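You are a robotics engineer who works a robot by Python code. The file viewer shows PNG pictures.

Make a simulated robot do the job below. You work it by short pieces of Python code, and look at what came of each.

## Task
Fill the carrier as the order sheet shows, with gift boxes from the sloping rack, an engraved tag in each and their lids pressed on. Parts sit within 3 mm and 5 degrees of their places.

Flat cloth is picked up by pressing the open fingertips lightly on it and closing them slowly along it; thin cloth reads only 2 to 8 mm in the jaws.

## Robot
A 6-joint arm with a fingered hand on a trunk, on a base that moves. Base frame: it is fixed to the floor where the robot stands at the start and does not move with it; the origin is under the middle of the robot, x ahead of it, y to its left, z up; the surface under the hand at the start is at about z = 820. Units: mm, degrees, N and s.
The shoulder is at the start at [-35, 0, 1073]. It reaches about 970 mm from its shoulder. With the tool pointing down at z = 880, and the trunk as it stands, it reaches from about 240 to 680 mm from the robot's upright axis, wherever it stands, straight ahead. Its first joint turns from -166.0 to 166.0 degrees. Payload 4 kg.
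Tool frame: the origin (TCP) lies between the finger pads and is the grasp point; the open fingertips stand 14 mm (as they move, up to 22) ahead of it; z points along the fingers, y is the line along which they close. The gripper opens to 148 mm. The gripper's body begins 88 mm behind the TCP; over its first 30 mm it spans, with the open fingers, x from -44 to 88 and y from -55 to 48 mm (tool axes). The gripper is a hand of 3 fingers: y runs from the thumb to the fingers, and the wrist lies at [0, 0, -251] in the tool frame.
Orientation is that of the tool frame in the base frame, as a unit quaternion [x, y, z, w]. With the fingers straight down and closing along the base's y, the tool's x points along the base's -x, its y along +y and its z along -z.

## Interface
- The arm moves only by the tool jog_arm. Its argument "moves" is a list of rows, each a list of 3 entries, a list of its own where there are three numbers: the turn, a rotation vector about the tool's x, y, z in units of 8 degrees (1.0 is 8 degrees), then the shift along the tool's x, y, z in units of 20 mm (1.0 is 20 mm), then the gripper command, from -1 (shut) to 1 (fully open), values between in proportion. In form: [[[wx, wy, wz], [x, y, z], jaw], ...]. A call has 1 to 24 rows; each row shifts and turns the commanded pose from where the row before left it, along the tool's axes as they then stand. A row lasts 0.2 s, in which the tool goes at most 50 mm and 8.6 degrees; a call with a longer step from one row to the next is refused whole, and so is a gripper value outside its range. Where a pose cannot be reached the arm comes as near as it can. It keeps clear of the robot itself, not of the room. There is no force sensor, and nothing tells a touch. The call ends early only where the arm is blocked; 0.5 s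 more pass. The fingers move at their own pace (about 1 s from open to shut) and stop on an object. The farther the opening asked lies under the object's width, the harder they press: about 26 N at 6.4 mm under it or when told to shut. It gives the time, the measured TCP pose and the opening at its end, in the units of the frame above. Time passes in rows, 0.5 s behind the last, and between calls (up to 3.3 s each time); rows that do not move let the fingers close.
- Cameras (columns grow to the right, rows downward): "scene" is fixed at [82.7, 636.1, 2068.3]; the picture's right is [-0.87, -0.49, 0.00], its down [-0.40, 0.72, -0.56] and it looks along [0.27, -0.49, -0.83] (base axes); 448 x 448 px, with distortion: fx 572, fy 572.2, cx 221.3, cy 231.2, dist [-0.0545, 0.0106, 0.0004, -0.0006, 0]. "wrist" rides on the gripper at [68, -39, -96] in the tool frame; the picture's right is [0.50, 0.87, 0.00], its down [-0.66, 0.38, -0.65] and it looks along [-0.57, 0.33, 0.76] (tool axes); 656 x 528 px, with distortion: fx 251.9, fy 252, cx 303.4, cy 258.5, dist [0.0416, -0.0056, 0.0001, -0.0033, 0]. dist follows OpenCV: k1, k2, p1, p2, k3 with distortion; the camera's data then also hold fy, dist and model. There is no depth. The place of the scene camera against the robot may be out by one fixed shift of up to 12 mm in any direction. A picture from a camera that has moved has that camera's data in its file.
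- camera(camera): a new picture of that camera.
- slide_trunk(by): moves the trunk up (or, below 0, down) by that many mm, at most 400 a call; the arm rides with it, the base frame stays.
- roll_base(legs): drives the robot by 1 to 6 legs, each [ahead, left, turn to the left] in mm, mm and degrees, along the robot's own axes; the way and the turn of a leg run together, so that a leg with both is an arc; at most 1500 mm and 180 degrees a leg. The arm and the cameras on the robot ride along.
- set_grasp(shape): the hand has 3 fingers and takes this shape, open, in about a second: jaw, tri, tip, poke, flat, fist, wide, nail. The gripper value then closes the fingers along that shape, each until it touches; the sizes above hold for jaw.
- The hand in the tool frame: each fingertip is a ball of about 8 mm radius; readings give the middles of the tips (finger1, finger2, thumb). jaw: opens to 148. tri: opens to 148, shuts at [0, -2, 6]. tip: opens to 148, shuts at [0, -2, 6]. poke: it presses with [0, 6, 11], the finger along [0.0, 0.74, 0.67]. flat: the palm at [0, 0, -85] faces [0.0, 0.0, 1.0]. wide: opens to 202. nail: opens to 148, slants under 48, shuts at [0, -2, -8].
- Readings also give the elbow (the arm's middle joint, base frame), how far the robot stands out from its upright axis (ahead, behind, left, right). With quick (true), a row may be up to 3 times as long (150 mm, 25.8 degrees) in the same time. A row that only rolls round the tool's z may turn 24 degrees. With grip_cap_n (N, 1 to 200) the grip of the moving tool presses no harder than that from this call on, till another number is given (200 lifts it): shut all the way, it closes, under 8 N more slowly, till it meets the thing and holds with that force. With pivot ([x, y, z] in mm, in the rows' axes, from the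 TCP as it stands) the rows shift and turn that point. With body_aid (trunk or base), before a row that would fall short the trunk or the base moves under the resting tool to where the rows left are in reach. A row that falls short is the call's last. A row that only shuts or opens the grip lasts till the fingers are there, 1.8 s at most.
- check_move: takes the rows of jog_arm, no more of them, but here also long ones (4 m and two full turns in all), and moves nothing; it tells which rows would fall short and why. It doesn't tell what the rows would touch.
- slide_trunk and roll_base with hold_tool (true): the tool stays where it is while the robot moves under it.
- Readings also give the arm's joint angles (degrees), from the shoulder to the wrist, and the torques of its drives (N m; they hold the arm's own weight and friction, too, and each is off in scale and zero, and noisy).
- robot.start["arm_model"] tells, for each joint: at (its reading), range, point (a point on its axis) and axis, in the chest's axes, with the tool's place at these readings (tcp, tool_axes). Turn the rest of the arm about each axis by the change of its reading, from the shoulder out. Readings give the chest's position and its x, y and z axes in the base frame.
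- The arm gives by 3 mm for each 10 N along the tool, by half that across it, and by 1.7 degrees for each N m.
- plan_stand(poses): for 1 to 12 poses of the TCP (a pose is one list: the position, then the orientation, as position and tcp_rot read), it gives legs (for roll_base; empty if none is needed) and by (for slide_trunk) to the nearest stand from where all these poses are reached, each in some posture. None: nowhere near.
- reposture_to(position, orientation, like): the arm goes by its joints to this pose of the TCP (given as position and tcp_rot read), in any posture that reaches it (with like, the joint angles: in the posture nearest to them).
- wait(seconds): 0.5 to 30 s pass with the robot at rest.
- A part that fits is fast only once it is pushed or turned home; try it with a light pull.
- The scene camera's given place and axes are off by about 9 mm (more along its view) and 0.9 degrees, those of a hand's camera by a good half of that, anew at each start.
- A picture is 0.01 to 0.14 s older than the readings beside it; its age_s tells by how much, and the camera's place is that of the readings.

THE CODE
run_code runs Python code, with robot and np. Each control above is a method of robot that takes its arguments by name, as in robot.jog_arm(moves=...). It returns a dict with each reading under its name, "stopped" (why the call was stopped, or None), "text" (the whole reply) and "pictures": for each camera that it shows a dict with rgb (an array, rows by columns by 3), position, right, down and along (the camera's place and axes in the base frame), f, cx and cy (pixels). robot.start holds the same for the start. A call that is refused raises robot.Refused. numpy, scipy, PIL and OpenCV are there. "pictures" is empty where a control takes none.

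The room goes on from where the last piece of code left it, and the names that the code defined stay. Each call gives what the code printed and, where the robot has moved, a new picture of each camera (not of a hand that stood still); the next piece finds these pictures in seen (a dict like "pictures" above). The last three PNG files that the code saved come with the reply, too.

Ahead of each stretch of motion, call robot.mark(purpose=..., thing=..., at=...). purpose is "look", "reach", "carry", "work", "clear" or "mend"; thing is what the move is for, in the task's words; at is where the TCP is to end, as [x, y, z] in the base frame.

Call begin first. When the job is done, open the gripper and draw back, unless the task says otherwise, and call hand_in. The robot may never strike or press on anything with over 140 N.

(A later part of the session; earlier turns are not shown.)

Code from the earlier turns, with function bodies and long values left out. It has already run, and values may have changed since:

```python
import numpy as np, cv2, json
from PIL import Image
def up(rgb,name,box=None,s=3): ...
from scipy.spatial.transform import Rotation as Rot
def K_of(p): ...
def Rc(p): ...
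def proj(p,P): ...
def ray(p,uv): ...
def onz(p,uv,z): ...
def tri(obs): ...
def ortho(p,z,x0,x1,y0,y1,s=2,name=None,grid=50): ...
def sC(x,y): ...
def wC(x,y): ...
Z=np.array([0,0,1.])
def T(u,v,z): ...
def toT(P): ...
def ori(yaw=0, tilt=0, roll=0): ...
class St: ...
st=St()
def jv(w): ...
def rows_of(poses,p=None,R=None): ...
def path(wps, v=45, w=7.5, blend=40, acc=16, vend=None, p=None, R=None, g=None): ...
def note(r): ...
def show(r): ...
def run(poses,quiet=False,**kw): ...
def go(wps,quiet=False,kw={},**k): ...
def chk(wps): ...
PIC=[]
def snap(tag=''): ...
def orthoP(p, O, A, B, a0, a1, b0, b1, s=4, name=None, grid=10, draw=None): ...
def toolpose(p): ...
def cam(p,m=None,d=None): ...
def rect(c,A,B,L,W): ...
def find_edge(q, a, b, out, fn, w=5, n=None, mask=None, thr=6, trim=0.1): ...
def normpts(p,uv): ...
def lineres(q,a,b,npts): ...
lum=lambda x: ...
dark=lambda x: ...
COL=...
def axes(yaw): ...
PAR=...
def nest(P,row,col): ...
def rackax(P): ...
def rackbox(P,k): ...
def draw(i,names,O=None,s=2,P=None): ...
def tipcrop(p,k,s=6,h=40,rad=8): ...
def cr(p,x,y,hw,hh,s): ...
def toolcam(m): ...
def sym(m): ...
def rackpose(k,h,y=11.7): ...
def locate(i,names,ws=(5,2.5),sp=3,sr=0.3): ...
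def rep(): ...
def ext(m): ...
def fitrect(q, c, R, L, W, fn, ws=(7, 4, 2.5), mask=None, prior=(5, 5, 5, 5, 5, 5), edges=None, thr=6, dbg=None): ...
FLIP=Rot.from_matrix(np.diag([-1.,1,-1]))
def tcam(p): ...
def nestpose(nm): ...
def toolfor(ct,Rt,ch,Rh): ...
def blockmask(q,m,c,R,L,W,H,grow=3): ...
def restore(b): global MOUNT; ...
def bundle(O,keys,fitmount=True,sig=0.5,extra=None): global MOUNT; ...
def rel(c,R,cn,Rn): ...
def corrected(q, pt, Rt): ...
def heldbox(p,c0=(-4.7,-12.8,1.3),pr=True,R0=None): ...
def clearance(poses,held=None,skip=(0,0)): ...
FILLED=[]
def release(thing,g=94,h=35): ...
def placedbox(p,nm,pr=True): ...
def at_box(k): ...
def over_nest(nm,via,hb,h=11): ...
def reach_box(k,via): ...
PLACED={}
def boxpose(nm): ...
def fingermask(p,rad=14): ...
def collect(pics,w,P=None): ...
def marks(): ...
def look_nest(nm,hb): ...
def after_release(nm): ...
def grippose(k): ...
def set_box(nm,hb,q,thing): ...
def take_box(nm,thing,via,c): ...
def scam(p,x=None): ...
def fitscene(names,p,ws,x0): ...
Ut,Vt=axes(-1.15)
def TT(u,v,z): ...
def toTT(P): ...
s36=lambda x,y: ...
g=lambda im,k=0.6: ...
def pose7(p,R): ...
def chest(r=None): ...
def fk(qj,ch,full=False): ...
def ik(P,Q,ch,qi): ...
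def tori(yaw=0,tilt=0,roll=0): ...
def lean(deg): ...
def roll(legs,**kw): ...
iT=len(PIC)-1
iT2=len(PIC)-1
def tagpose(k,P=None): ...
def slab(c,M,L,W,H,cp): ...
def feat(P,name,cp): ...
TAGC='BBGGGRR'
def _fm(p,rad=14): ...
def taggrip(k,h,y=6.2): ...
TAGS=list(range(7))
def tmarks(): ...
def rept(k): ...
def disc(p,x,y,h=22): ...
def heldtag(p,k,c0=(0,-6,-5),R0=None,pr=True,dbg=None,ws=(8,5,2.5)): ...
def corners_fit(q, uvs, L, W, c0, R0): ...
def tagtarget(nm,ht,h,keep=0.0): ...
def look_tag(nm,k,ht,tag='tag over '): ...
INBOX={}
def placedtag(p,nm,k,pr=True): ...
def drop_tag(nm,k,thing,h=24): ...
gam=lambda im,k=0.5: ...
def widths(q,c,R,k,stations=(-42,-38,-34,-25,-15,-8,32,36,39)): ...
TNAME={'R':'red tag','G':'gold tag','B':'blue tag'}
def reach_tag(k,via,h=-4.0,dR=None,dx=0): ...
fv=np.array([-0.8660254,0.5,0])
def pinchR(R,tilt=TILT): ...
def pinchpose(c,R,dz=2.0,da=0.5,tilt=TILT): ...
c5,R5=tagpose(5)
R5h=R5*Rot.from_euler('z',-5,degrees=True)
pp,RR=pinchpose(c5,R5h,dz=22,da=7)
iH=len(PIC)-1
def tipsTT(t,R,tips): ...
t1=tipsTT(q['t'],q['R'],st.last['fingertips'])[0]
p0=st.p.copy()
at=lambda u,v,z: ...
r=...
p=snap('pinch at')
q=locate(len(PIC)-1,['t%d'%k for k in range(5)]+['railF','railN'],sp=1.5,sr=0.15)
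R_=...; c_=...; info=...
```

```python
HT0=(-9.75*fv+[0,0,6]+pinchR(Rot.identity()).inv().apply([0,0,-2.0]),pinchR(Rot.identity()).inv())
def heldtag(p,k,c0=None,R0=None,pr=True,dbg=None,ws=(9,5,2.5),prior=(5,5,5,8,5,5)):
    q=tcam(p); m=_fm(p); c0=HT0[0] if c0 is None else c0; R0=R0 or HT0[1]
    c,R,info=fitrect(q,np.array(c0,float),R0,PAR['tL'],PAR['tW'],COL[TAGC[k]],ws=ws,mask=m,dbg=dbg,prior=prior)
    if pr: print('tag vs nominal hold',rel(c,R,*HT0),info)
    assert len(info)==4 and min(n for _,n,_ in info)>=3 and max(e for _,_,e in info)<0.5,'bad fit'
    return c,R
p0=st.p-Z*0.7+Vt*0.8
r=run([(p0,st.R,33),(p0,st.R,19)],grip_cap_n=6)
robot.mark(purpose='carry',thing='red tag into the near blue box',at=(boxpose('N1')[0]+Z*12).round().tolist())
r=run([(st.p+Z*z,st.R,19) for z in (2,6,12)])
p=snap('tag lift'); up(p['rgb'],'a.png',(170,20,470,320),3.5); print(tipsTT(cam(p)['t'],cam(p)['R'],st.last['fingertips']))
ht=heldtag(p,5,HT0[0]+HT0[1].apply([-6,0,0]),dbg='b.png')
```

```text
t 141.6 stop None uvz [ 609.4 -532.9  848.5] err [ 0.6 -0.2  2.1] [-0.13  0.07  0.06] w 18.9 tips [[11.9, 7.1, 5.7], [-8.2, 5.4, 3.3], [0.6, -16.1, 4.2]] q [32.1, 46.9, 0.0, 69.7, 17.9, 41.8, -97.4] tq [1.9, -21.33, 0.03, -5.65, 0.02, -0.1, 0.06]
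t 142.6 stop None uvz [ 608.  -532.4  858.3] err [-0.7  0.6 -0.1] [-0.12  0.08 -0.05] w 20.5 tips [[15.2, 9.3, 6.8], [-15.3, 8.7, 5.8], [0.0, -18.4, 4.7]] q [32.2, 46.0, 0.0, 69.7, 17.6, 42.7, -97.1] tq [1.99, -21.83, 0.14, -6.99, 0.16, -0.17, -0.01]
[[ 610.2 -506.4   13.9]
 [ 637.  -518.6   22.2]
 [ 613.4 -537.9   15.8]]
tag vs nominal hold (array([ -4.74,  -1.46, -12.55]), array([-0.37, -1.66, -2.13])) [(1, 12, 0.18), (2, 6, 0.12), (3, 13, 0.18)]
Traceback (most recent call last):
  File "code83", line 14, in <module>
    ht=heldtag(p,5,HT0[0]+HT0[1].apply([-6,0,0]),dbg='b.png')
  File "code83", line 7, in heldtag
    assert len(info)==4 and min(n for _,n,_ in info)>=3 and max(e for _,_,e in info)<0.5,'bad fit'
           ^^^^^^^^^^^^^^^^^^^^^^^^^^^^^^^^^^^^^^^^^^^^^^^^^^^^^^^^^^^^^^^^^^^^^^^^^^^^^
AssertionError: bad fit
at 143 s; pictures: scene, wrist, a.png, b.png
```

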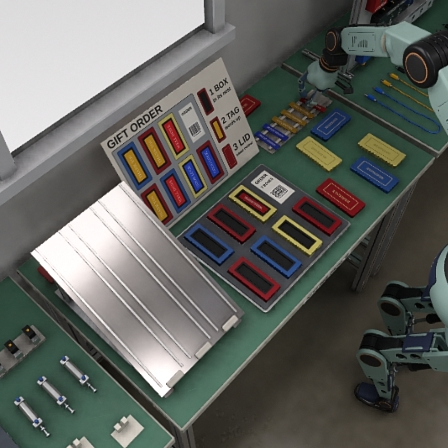

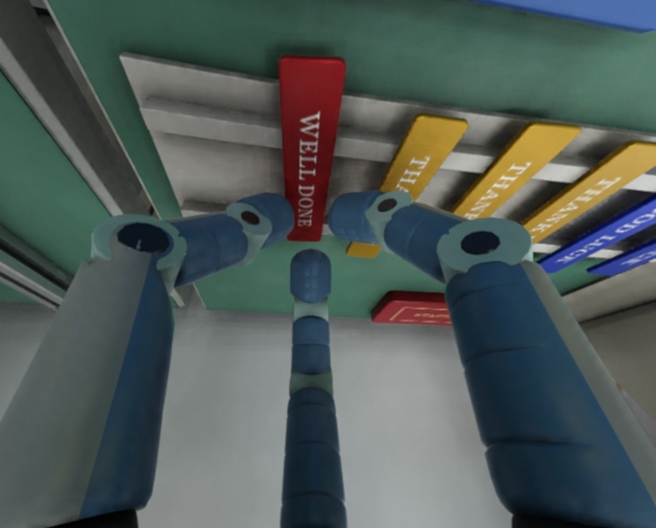

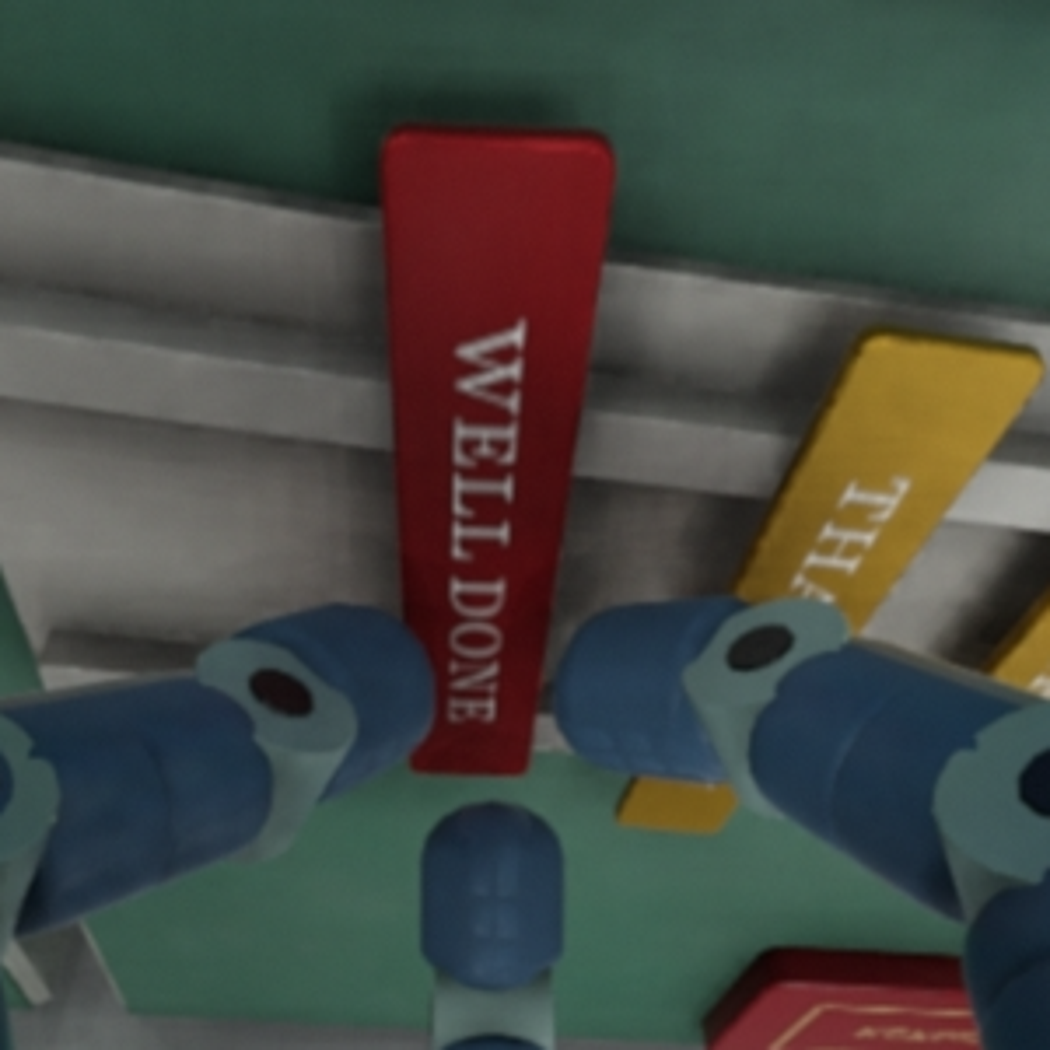

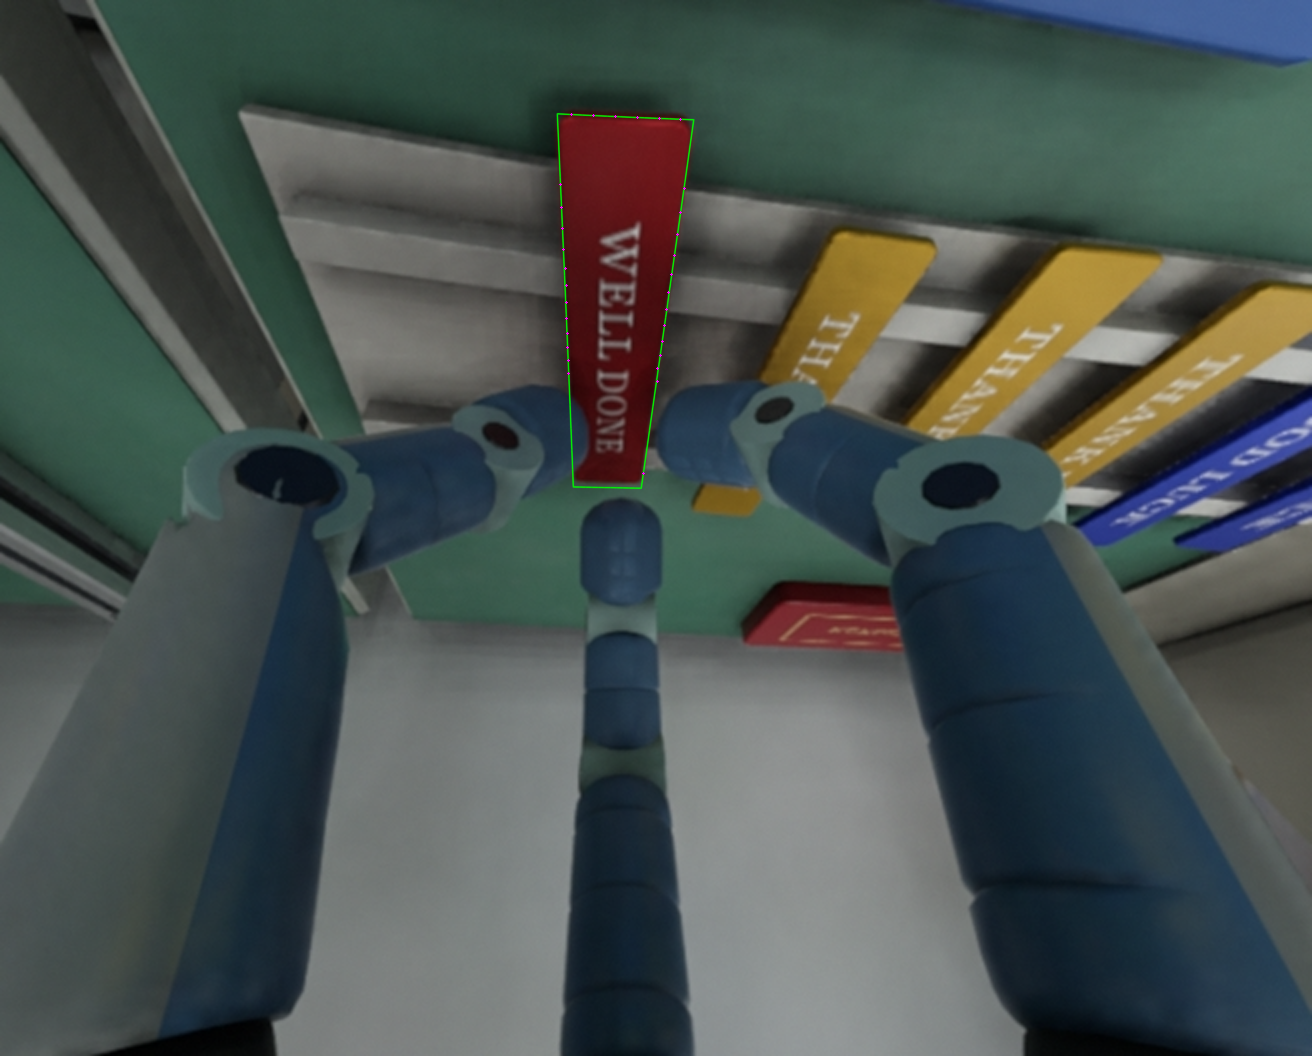

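```python
iH=len(PIC)-1; q=locate(iH,['t%d'%k for k in range(5)]+['railF','railN'],sp=1.5,sr=0.15); print('true-cmd',(q['t']-st.p).round(2))
def retag(i,k,dv=0,ws=(10,5,2.5)):
    q=cam(PIC[i]); c,R=tagpose(k); c_,R_,info=fitrect(q,c+Vt*dv,R,88,20,COL[TAGC[k]],mask=_fm(PIC[i],12),prior=(5,5,0.1,0.1,0.1,5),ws=ws)
    PAR['ty%d'%k]+=(R.inv()*R_).as_rotvec(degrees=True)[2]; PAR['tu%d'%k],PAR['tv%d'%k]=toTT(c_)[:2]; print(k,toTT(c_).round(2),round(PAR['ty%d'%k],2),info)
PAR['ty5']=8; retag(iH,5,-6); retag(iH,4)
orthoP(q,Z*PAR['tz'],Ut,Vt,545,680,-600,-430,6,'a.png',grid=10)
Image.fromarray(np.hstack([orthoP(cam(PIC[k]),Z*826.5,Ut,Vt,560,660,-600,-540,7,grid=5) for k in (iT,iT2,iH)])).save('b.png')
```

```text
true-cmd [-0.26 -0.18 -0.13]
5 [ 604.19 -524.38  835.71] 5.91 [(1, 13, 0.39), (3, 13, 0.52)]
4 [ 617.29 -481.5   835.72] -0.48 [(1, 7, 0.25), (2, 6, 0.2), (3, 10, 0.52)]
at 143 s; pictures: a.png, b.png
```

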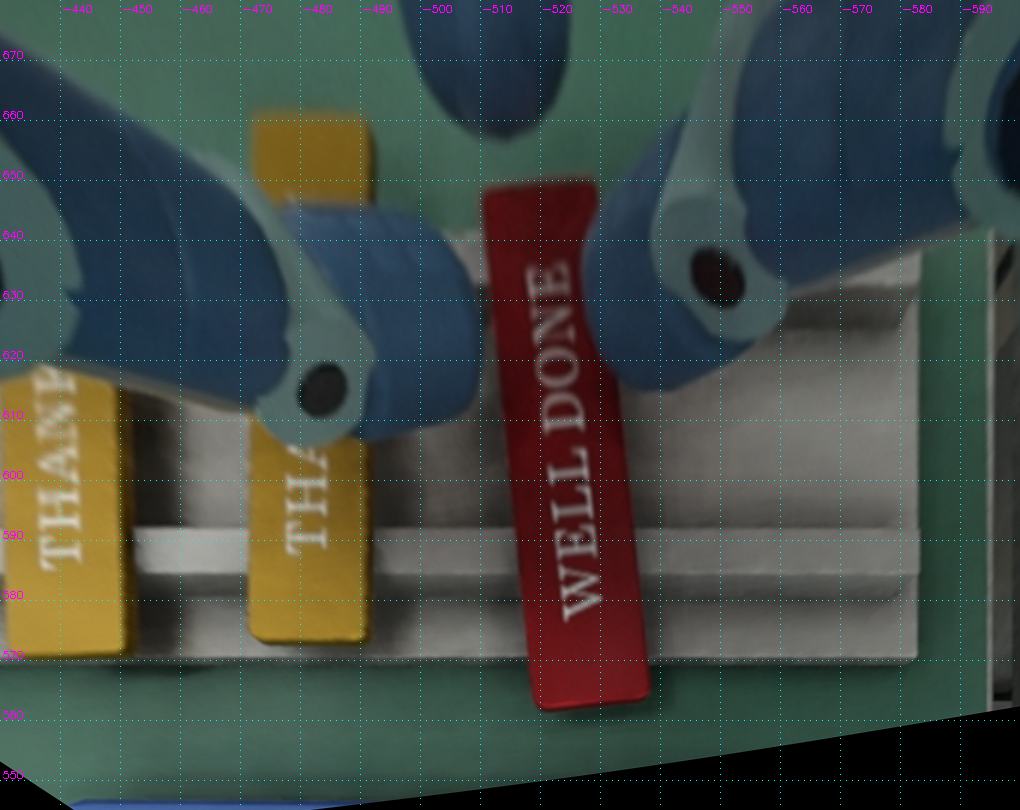

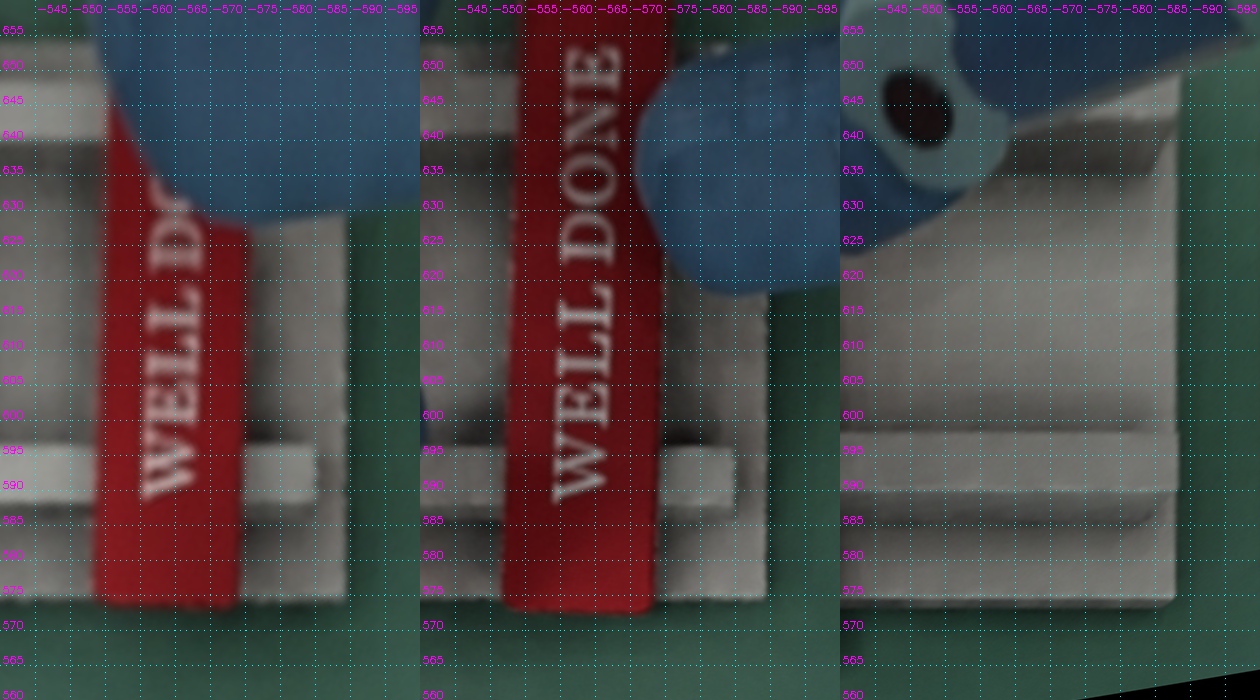

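```python
PAR['tu5']=606.0; PAR['tv5']=-524.3
def vR(R): return R*FLIP*Rot.from_euler('z',30,degrees=True)
HT0=(-31.5*fv+[0,0,5.3],vR(Rot.identity()).inv())
def vpose(c,R,da=0,db=0,dz=0): return c+R.apply([31.5+da,db,5.3+dz]),vR(R)
robot.mark(purpose='mend',thing='fallen red tag',at=vpose(*tagpose(5))[0].round().tolist())
pp,RR=vpose(*tagpose(5),da=-1.3)
r=go([(pp+Z*17,RR,34),(pp+Z*6,RR,34,8),(pp+Z*0.3,RR,34,4)],v=20,blend=6,vend=2)
def seetips(names):
    p=snap('v at'); q=locate(len(PIC)-1,names,sp=1.5,sr=0.15); print(tipsTT(q['t'],q['R'],st.last['fingertips']),'TCP',(toTT(q['t'])-[0,0,PAR['tz']]).round(2),'true-cmd',(q['t']-st.p).round(2)); return p,q
p,q=seetips(tmarks()); up(p['rgb'],'a.png',(160,0,470,330),3.2)
```

```text
t 144.0 stop None uvz [ 625.6 -535.6  841.6] err [-0.3 -1.7  0.3] [-0.33  0.11 -0.07] w 34.7 tips [[22.0, 11.7, 5.7], [-20.6, 11.9, 6.3], [-1.1, -25.8, 4.0]] q [29.2, 64.7, 0.0, 31.6, 4.6, 75.1, -82.2] tq [2.14, -25.05, 0.06, -6.85, 0.07, -0.03, -0.03]
[[ 619.9 -502.6    0.3]
 [ 658.9 -519.9   -0.2]
 [ 625.6 -546.3    2.3]] TCP [ 635.19 -522.25    6.15] true-cmd [-1.08 -0.83  0.55]
at 144 s; pictures: scene, wrist, a.png
```

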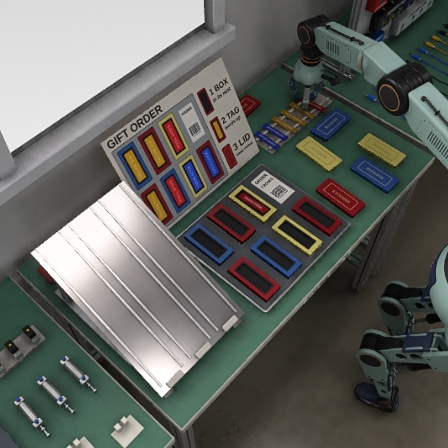

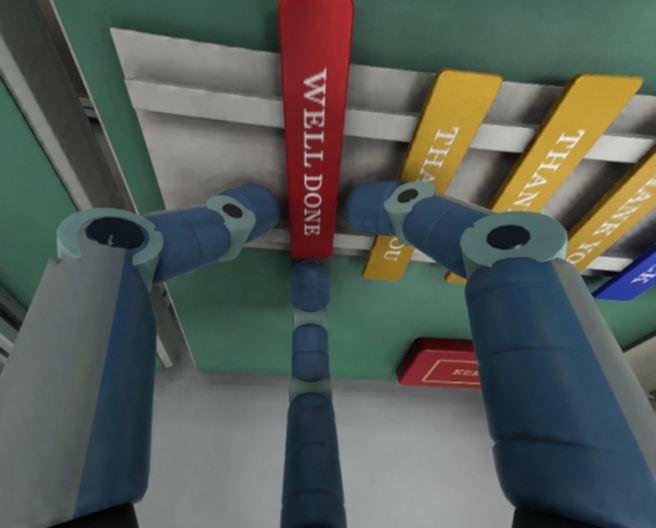

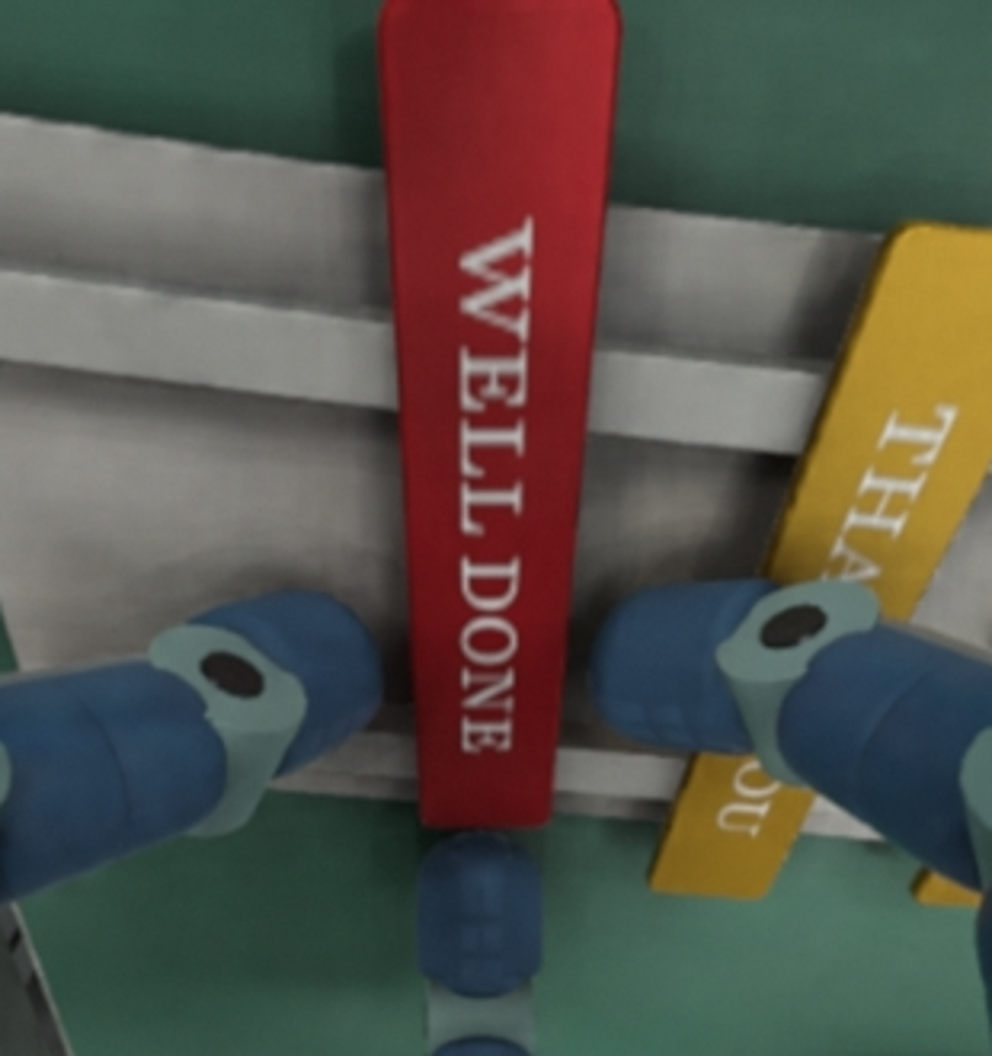

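```python
def heldtag(p,k,c0=None,R0=None,pr=True,dbg=None,ws=(9,5,2.5),prior=(5,5,1.5,8,5,5)):
    q=tcam(p); m=_fm(p,12); c0=HT0[0] if c0 is None else c0; R0=R0 or HT0[1]
    # keep the far end's edge although the third tip is next to it
    e=proj(q,[c0+R0.apply([44,0,0])])[0].astype(int); m[max(e[1]-14,0):e[1]+10,e[0]-22:e[0]+22]=0
    c,R,info=fitrect(q,np.array(c0,float),R0,PAR['tL'],PAR['tW'],COL[TAGC[k]],ws=ws,mask=m,dbg=dbg,prior=prior)
    if pr: print('tag vs nominal hold',rel(c,R,*HT0),info)
    assert len(info)>=3 and max(e for _,_,e in info)<0.5,'bad fit'
    return c,R
p0=st.p-Z*1.3+Vt*0.6
r=run([(p0,st.R,34),(p0,st.R,0)],grip_cap_n=5)
p=snap('tag grip'); ht=heldtag(p,5)
robot.mark(purpose='carry',thing='red tag into the near blue box',at=(boxpose('N1')[0]+Ut*32+Z*12).round().tolist())
r=run([(st.p+Z*z,st.R,0) for z in (2,6,12)])
p=snap('tag lift'); up(p['rgb'],'a.png',(160,0,470,330),3.2); ht=heldtag(p,5,*ht,dbg='b.png')
```

```text
t 145.4 stop None uvz [ 625.2 -535.2  841.5] err [-0.6 -1.8  1.5] [-0.36  0.   -0.07] w 22.9 tips [[15.5, 9.1, 5.3], [-13.3, 7.7, 5.0], [0.8, -19.4, 4.5]] q [29.2, 64.7, 0.0, 31.8, 4.6, 74.9, -82.3] tq [2.12, -24.57, 0.1, -7.03, 0.03, 0.0, 0.03]
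tag vs nominal hold (array([-1.01,  0.35, -0.92]), array([ 1.17, -0.49, -0.08])) [(0, 6, 0.14), (1, 14, 0.2), (3, 14, 0.11)]
t 146.3 stop None uvz [ 625.1 -534.3  852.7] err [-0.6 -0.9  0.7] [-0.36  0.   -0.07] w 21.4 tips [[15.2, 9.9, 5.6], [-13.7, 7.4, 5.5], [-0.1, -18.2, 5.9]] q [29.3, 63.6, 0.0, 32.1, 4.6, 75.7, -82.2] tq [1.86, -24.28, 0.21, -7.15, -0.01, 0.1, 0.03]
tag vs nominal hold (array([-1.57,  1.06, -1.94]), array([ 0.2 , -2.35, -0.99])) [(0, 6, 0.18), (1, 15, 0.18), (3, 15, 0.11)]
at 146 s; pictures: scene, wrist, a.png, b.png
```

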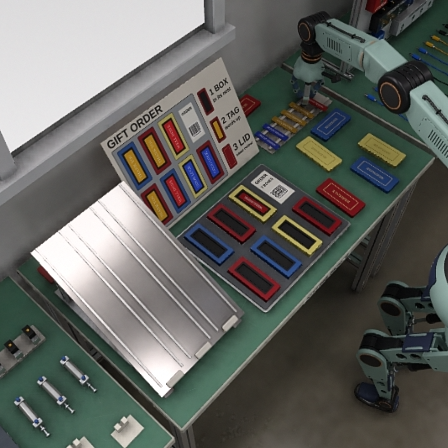

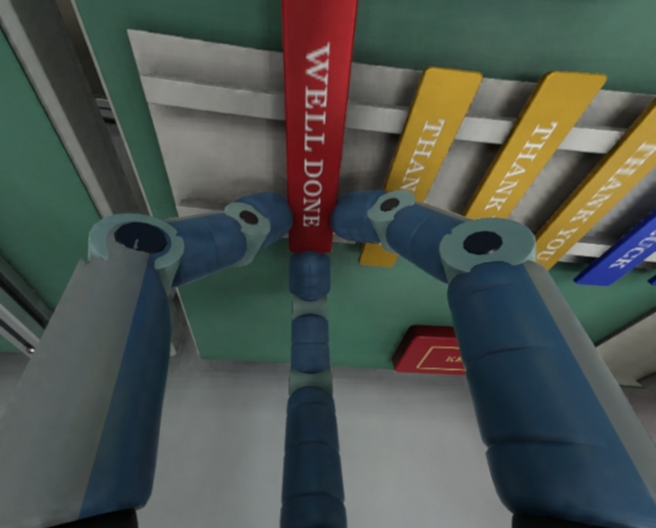

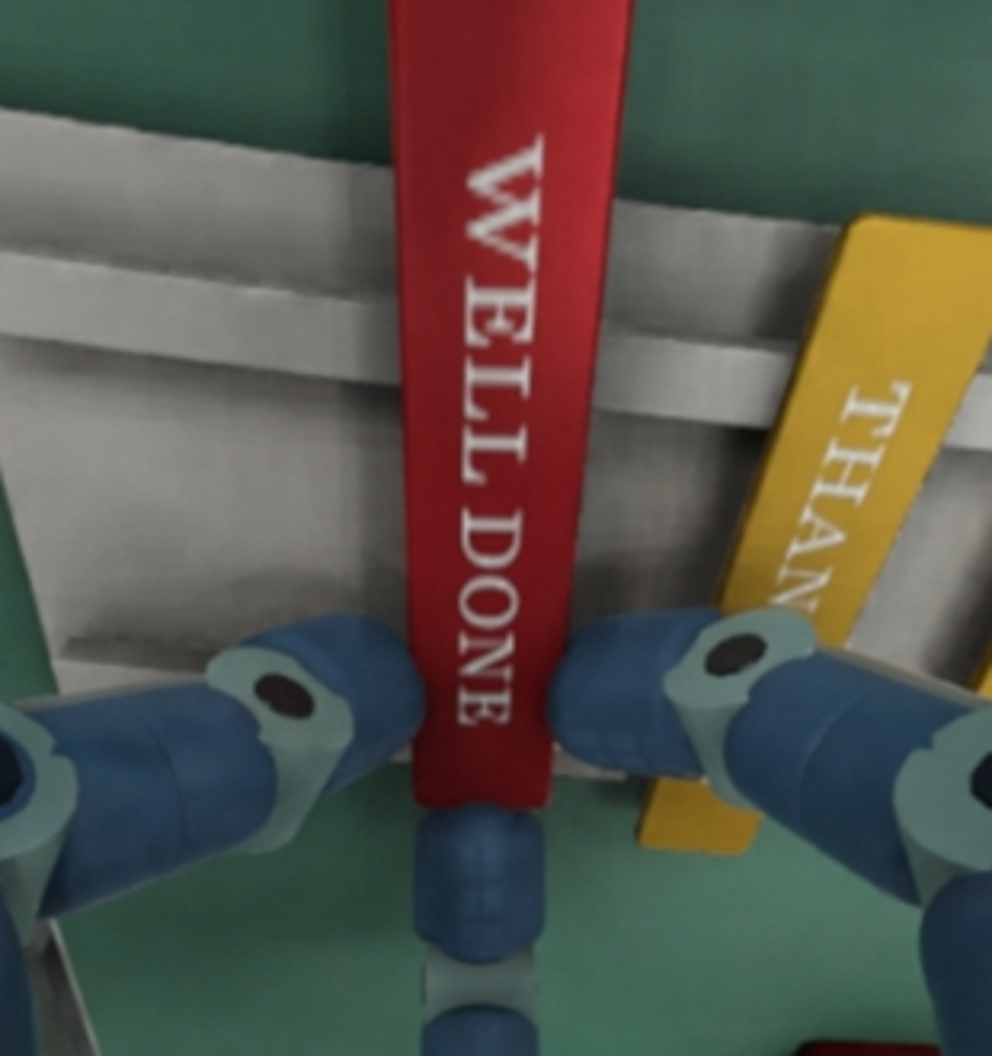

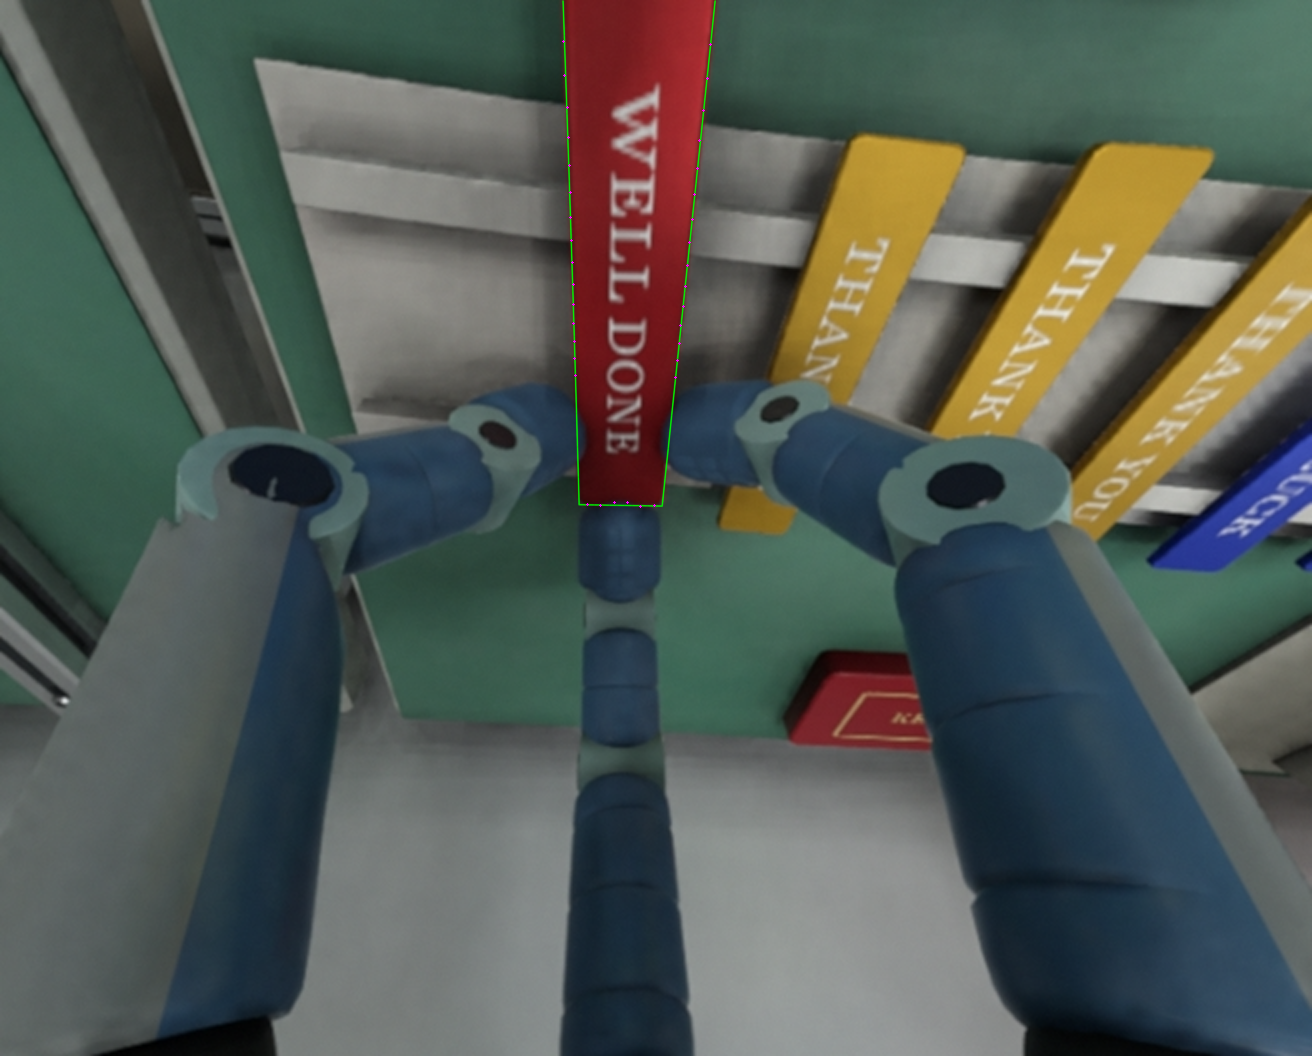

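```python
PITCH=5.0
def tagtarget(nm,ht,up_=0,da=0.0,db=0.0):
    c,R=boxpose(nm); Rt=R*Rot.from_euler('y',-PITCH,degrees=True); pp,RR=toolfor(c+R.apply([da,db,0]),Rt,*ht)
    low=min((pp+RR.apply([x,y,5.7]))[2] for x,y in((15.5,9),(-13.7,7.6),(0,-18.5)))-7.6   # lowest point of the tips
    return pp+Z*(c[2]+0.7+up_-low),RR
def look_tag(nm,k,ht,tag='tag over '):
    p=snap(tag+nm); ht=heldtag(p,k,ht[0],ht[1],ws=(5,2.5),prior=(3,3,0.7,3,1.5,3)); p['held']=ht+(88,21,3); p['filled']=list(FILLED)
    q=locate(len(PIC)-1,marks(),sp=1.5,sr=0.2)
    print('tag vs box',rel(q['t']+q['R'].apply(ht[0]),q['R']*ht[1],*boxpose(nm)),'true-cmd',(q['t']-st.p).round(2),(q['R']*st.R.inv()).as_rotvec(degrees=True).round(2)); return ht,q
def carry_tag(nm,k,ht,via):
    pp,RR=tagtarget(nm,ht,10)
    go(via+[(pp+Z*22,RR,0),(pp,RR,0,14)],True,v=42,blend=50,acc=12)
    return look_tag(nm,k,ht)
ht,q=carry_tag('N1',5,ht,[(TT(600,-500,885),vR(tagpose(4)[1]),0,30),(TT(470,-250,892),vR(tagpose(4)[1]),0)])
Image.fromarray(draw(len(PIC)-1,marks())).save('a.png')
```

```text
tag vs nominal hold (array([-2.02,  0.22, -1.52]), array([-0.77, -2.22,  0.56])) [(0, 6, 0.25), (1, 15, 0.11), (3, 14, 0.14)]
tag vs box (array([-1.37, -1.05, 14.64]), array([-1.01, -4.73,  1.35])) true-cmd [-0.93 -0.1  -1.56] [ 0.04  0.15 -0.17]
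at 150 s; pictures: scene, wrist, a.png
```

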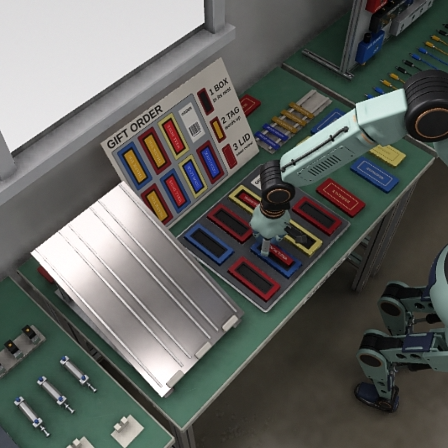

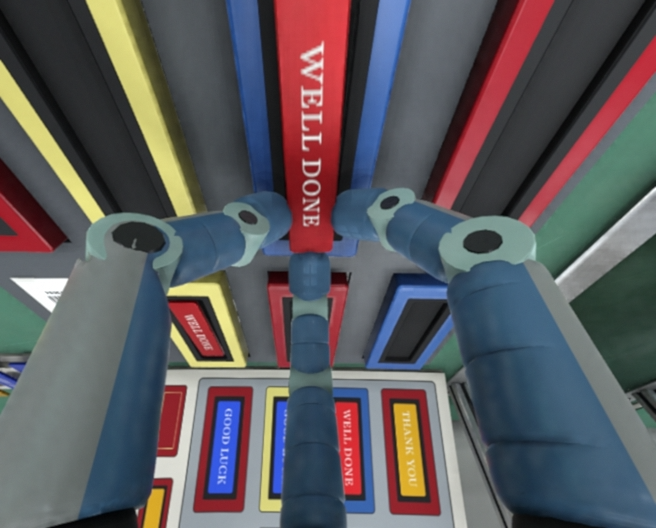

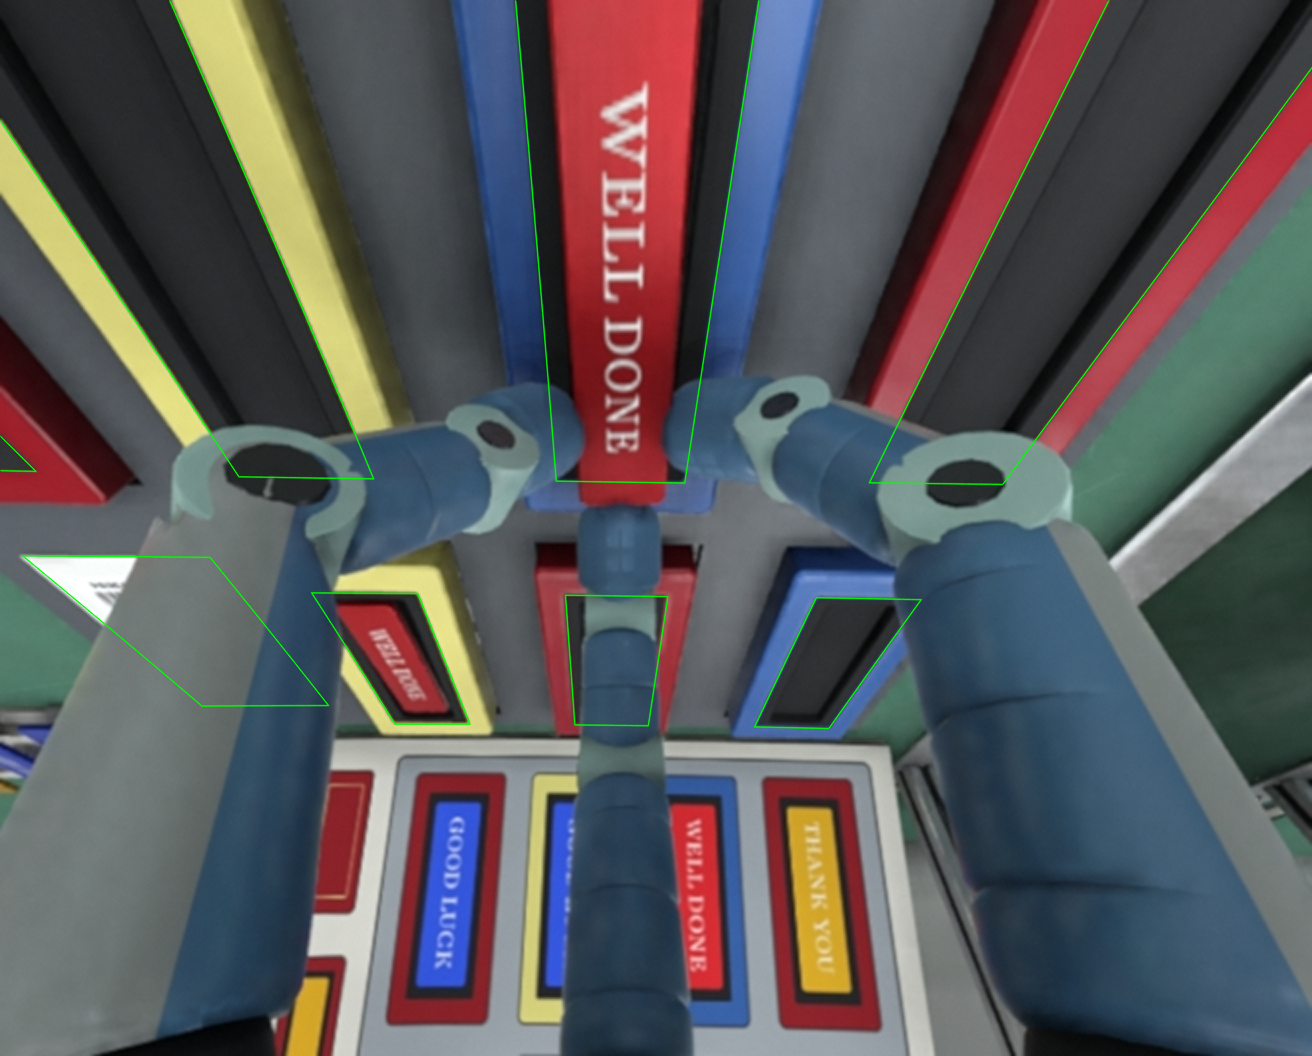

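```python
qq=dict(q); qq['rgb']=gam(q['rgb'],0.6); c,R=boxpose('F2'); M=R.as_matrix(); print(R.inv().apply(q['position']-c))
orthoP(qq,c,M[:,0],M[:,1],-65,65,-30,30,8,'a.png',grid=5); up(qq['rgb'],'b.png',(150,280,260,375),9)
```

```text
[-190.7747368    82.72677691  107.21882714]
at 150 s; pictures: a.png, b.png
```

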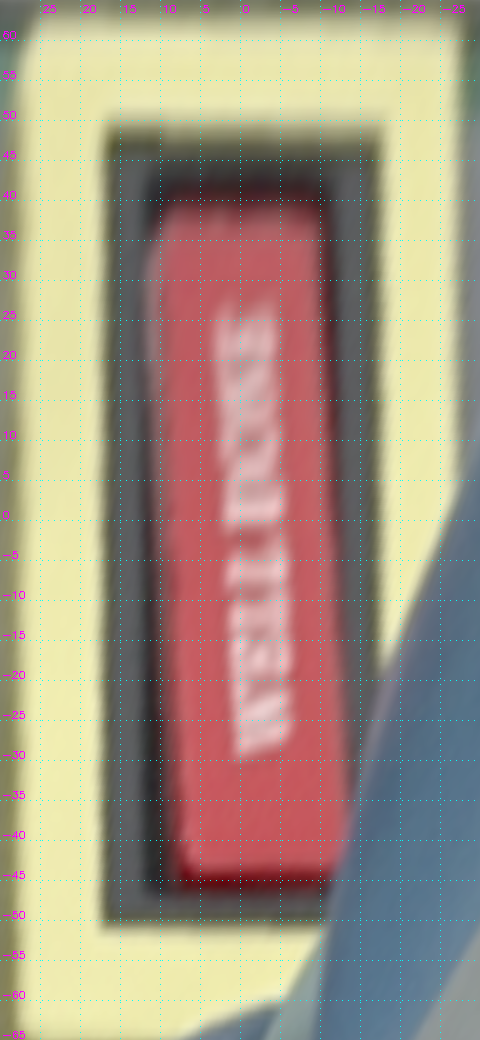

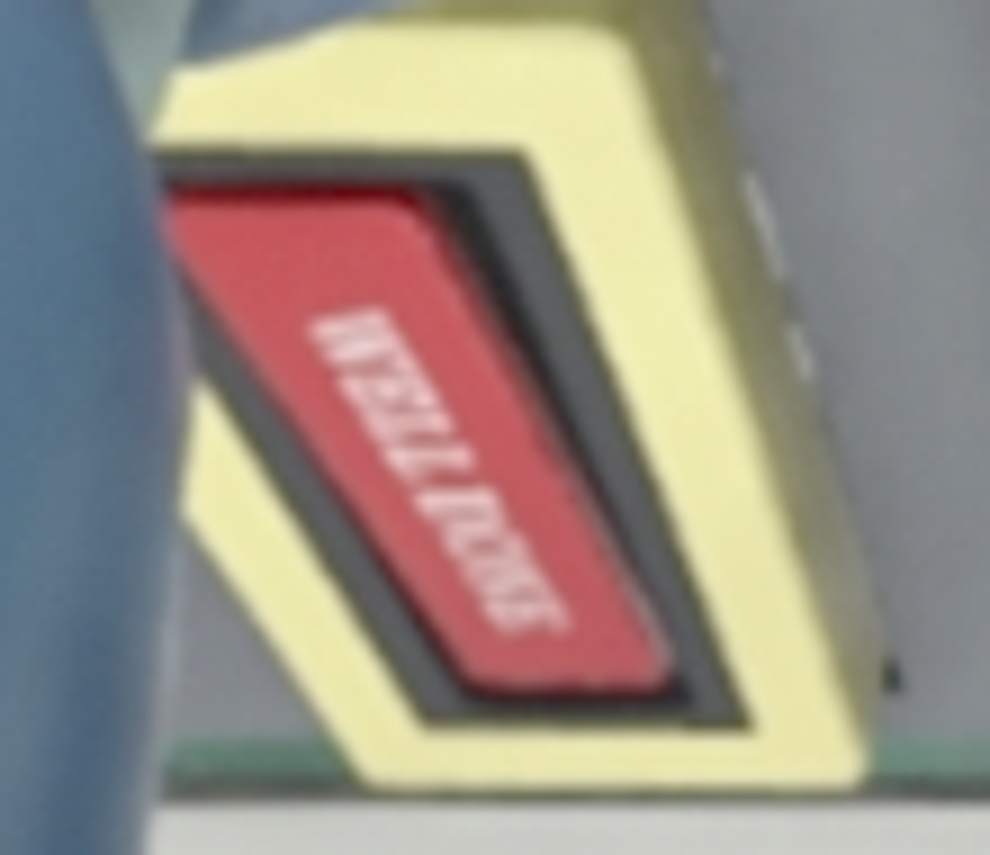

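```python
def lower_tag(nm,k,ht,q):
    pp,RR=corrected(q,*tagtarget(nm,ht,0))
    go([(pp+Z*5,RR,0),(pp,RR,0,3)],True,v=6,blend=1.5,vend=2); print(st.last['joint torques'])
    return look_tag(nm,k,ht)
ht,q=lower_tag('N1',5,ht,q); up(PIC[-1]['rgb'],'a.png',(160,0,470,330),3.2)
```

```text
[-1.14, -18.08, -0.01, -5.23, 0.02, -0.08, 0.04]
tag vs nominal hold (array([-1.88,  0.15, -1.82]), array([-0.85, -3.49,  0.38])) [(0, 6, 0.24), (1, 15, 0.17), (3, 14, 0.16)]
tag vs box (array([ 0.01, -0.5 ,  6.58]), array([-0.11, -6.43,  0.11])) true-cmd [-1.15 -0.3  -0.83] [-0.05  0.01  0.13]
at 151 s; pictures: scene, wrist, a.png
```

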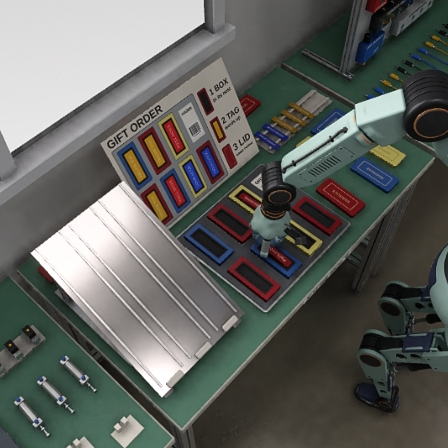

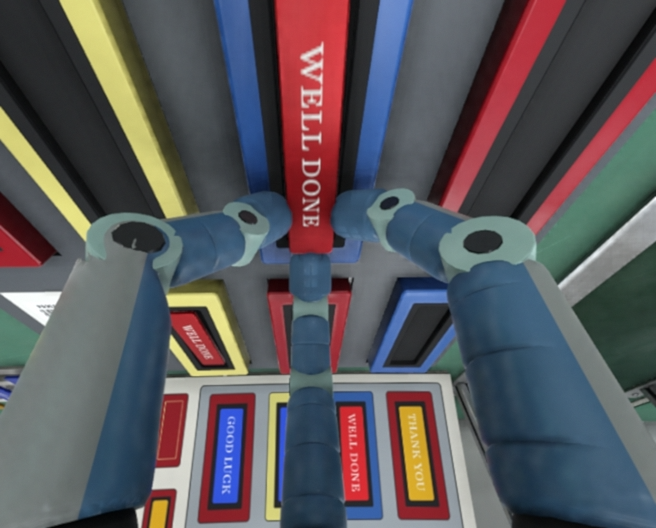

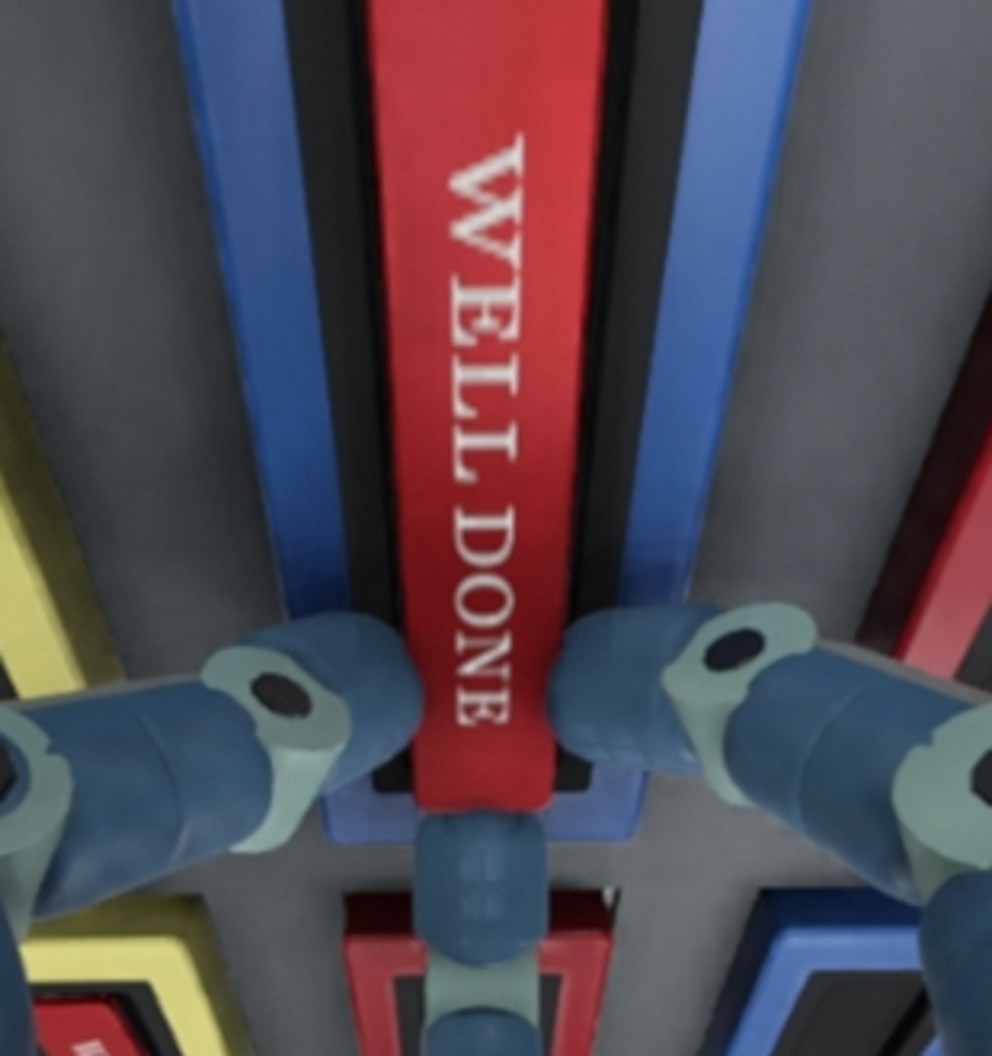

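```python
def placedtag(p,nm,k,pr=True):
    c,R=boxpose(nm); q=cam(p)
    c2,R2,info=fitrect(q,c-Z*2,R,PAR['tL'],PAR['tW'],COL[TAGC[k]],mask=_fm(p,12),ws=(8,4,2.5),prior=(5,5,1,3,3,5))
    d,a=rel(c2,R2,c,R); print(nm,'tag vs box',d,a,info); return d,a
def drop_tag(nm,k,h=30,back=28):
    e=st.p+Z*h-Ut*back; robot.mark(purpose='clear',thing=TNAME[TAGC[k]],at=e.round().tolist())
    run([(st.p,st.R,36)]+path([(st.p+Z*12,st.R,36,12),(e,st.R,42,20)],g=36,vend=12),True)
    p=snap('tag in '+nm); p['filled']=list(FILLED); q=locate(len(PIC)-1,marks(),sp=1.5,sr=0.2); INBOX[nm]=k; TAGS.remove(k)
    c_,R_=placedbox(p,nm); d,a=rel(c_,R_,*nestpose(nm)); PLACED[nm]=(d[0],d[1],a[2])
    c,R=boxpose(nm); M=R.as_matrix(); qq=dict(q); qq['rgb']=gam(q['rgb'],0.6); orthoP(qq,c,M[:,0],M[:,1],-58,58,-24,24,7,'a.png',grid=5); print('cam',R.inv().apply(q['position']-c).round())
    return placedtag(p,nm,k)
run([(st.p-Z*1.2+Vt*0.4,st.R,0)],True)
drop_tag('N1',5)
```

```text
N1 box vs nest (array([-0.12, -1.46,  0.28]), array([ 0.09,  0.36, -0.13])) [(0, 8, 0.05), (1, 19, 0.04), (2, 8, 0.04), (3, 21, 0.07)]
cam [-65.  -4. 128.]
N1 tag vs box [-0.14  0.11 -2.21] [-0.16  0.09 -0.96] [(0, 6, 0.06), (1, 21, 0.07), (2, 6, 0.2), (3, 21, 0.13)]
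at 154 s; pictures: scene, wrist, a.png
```

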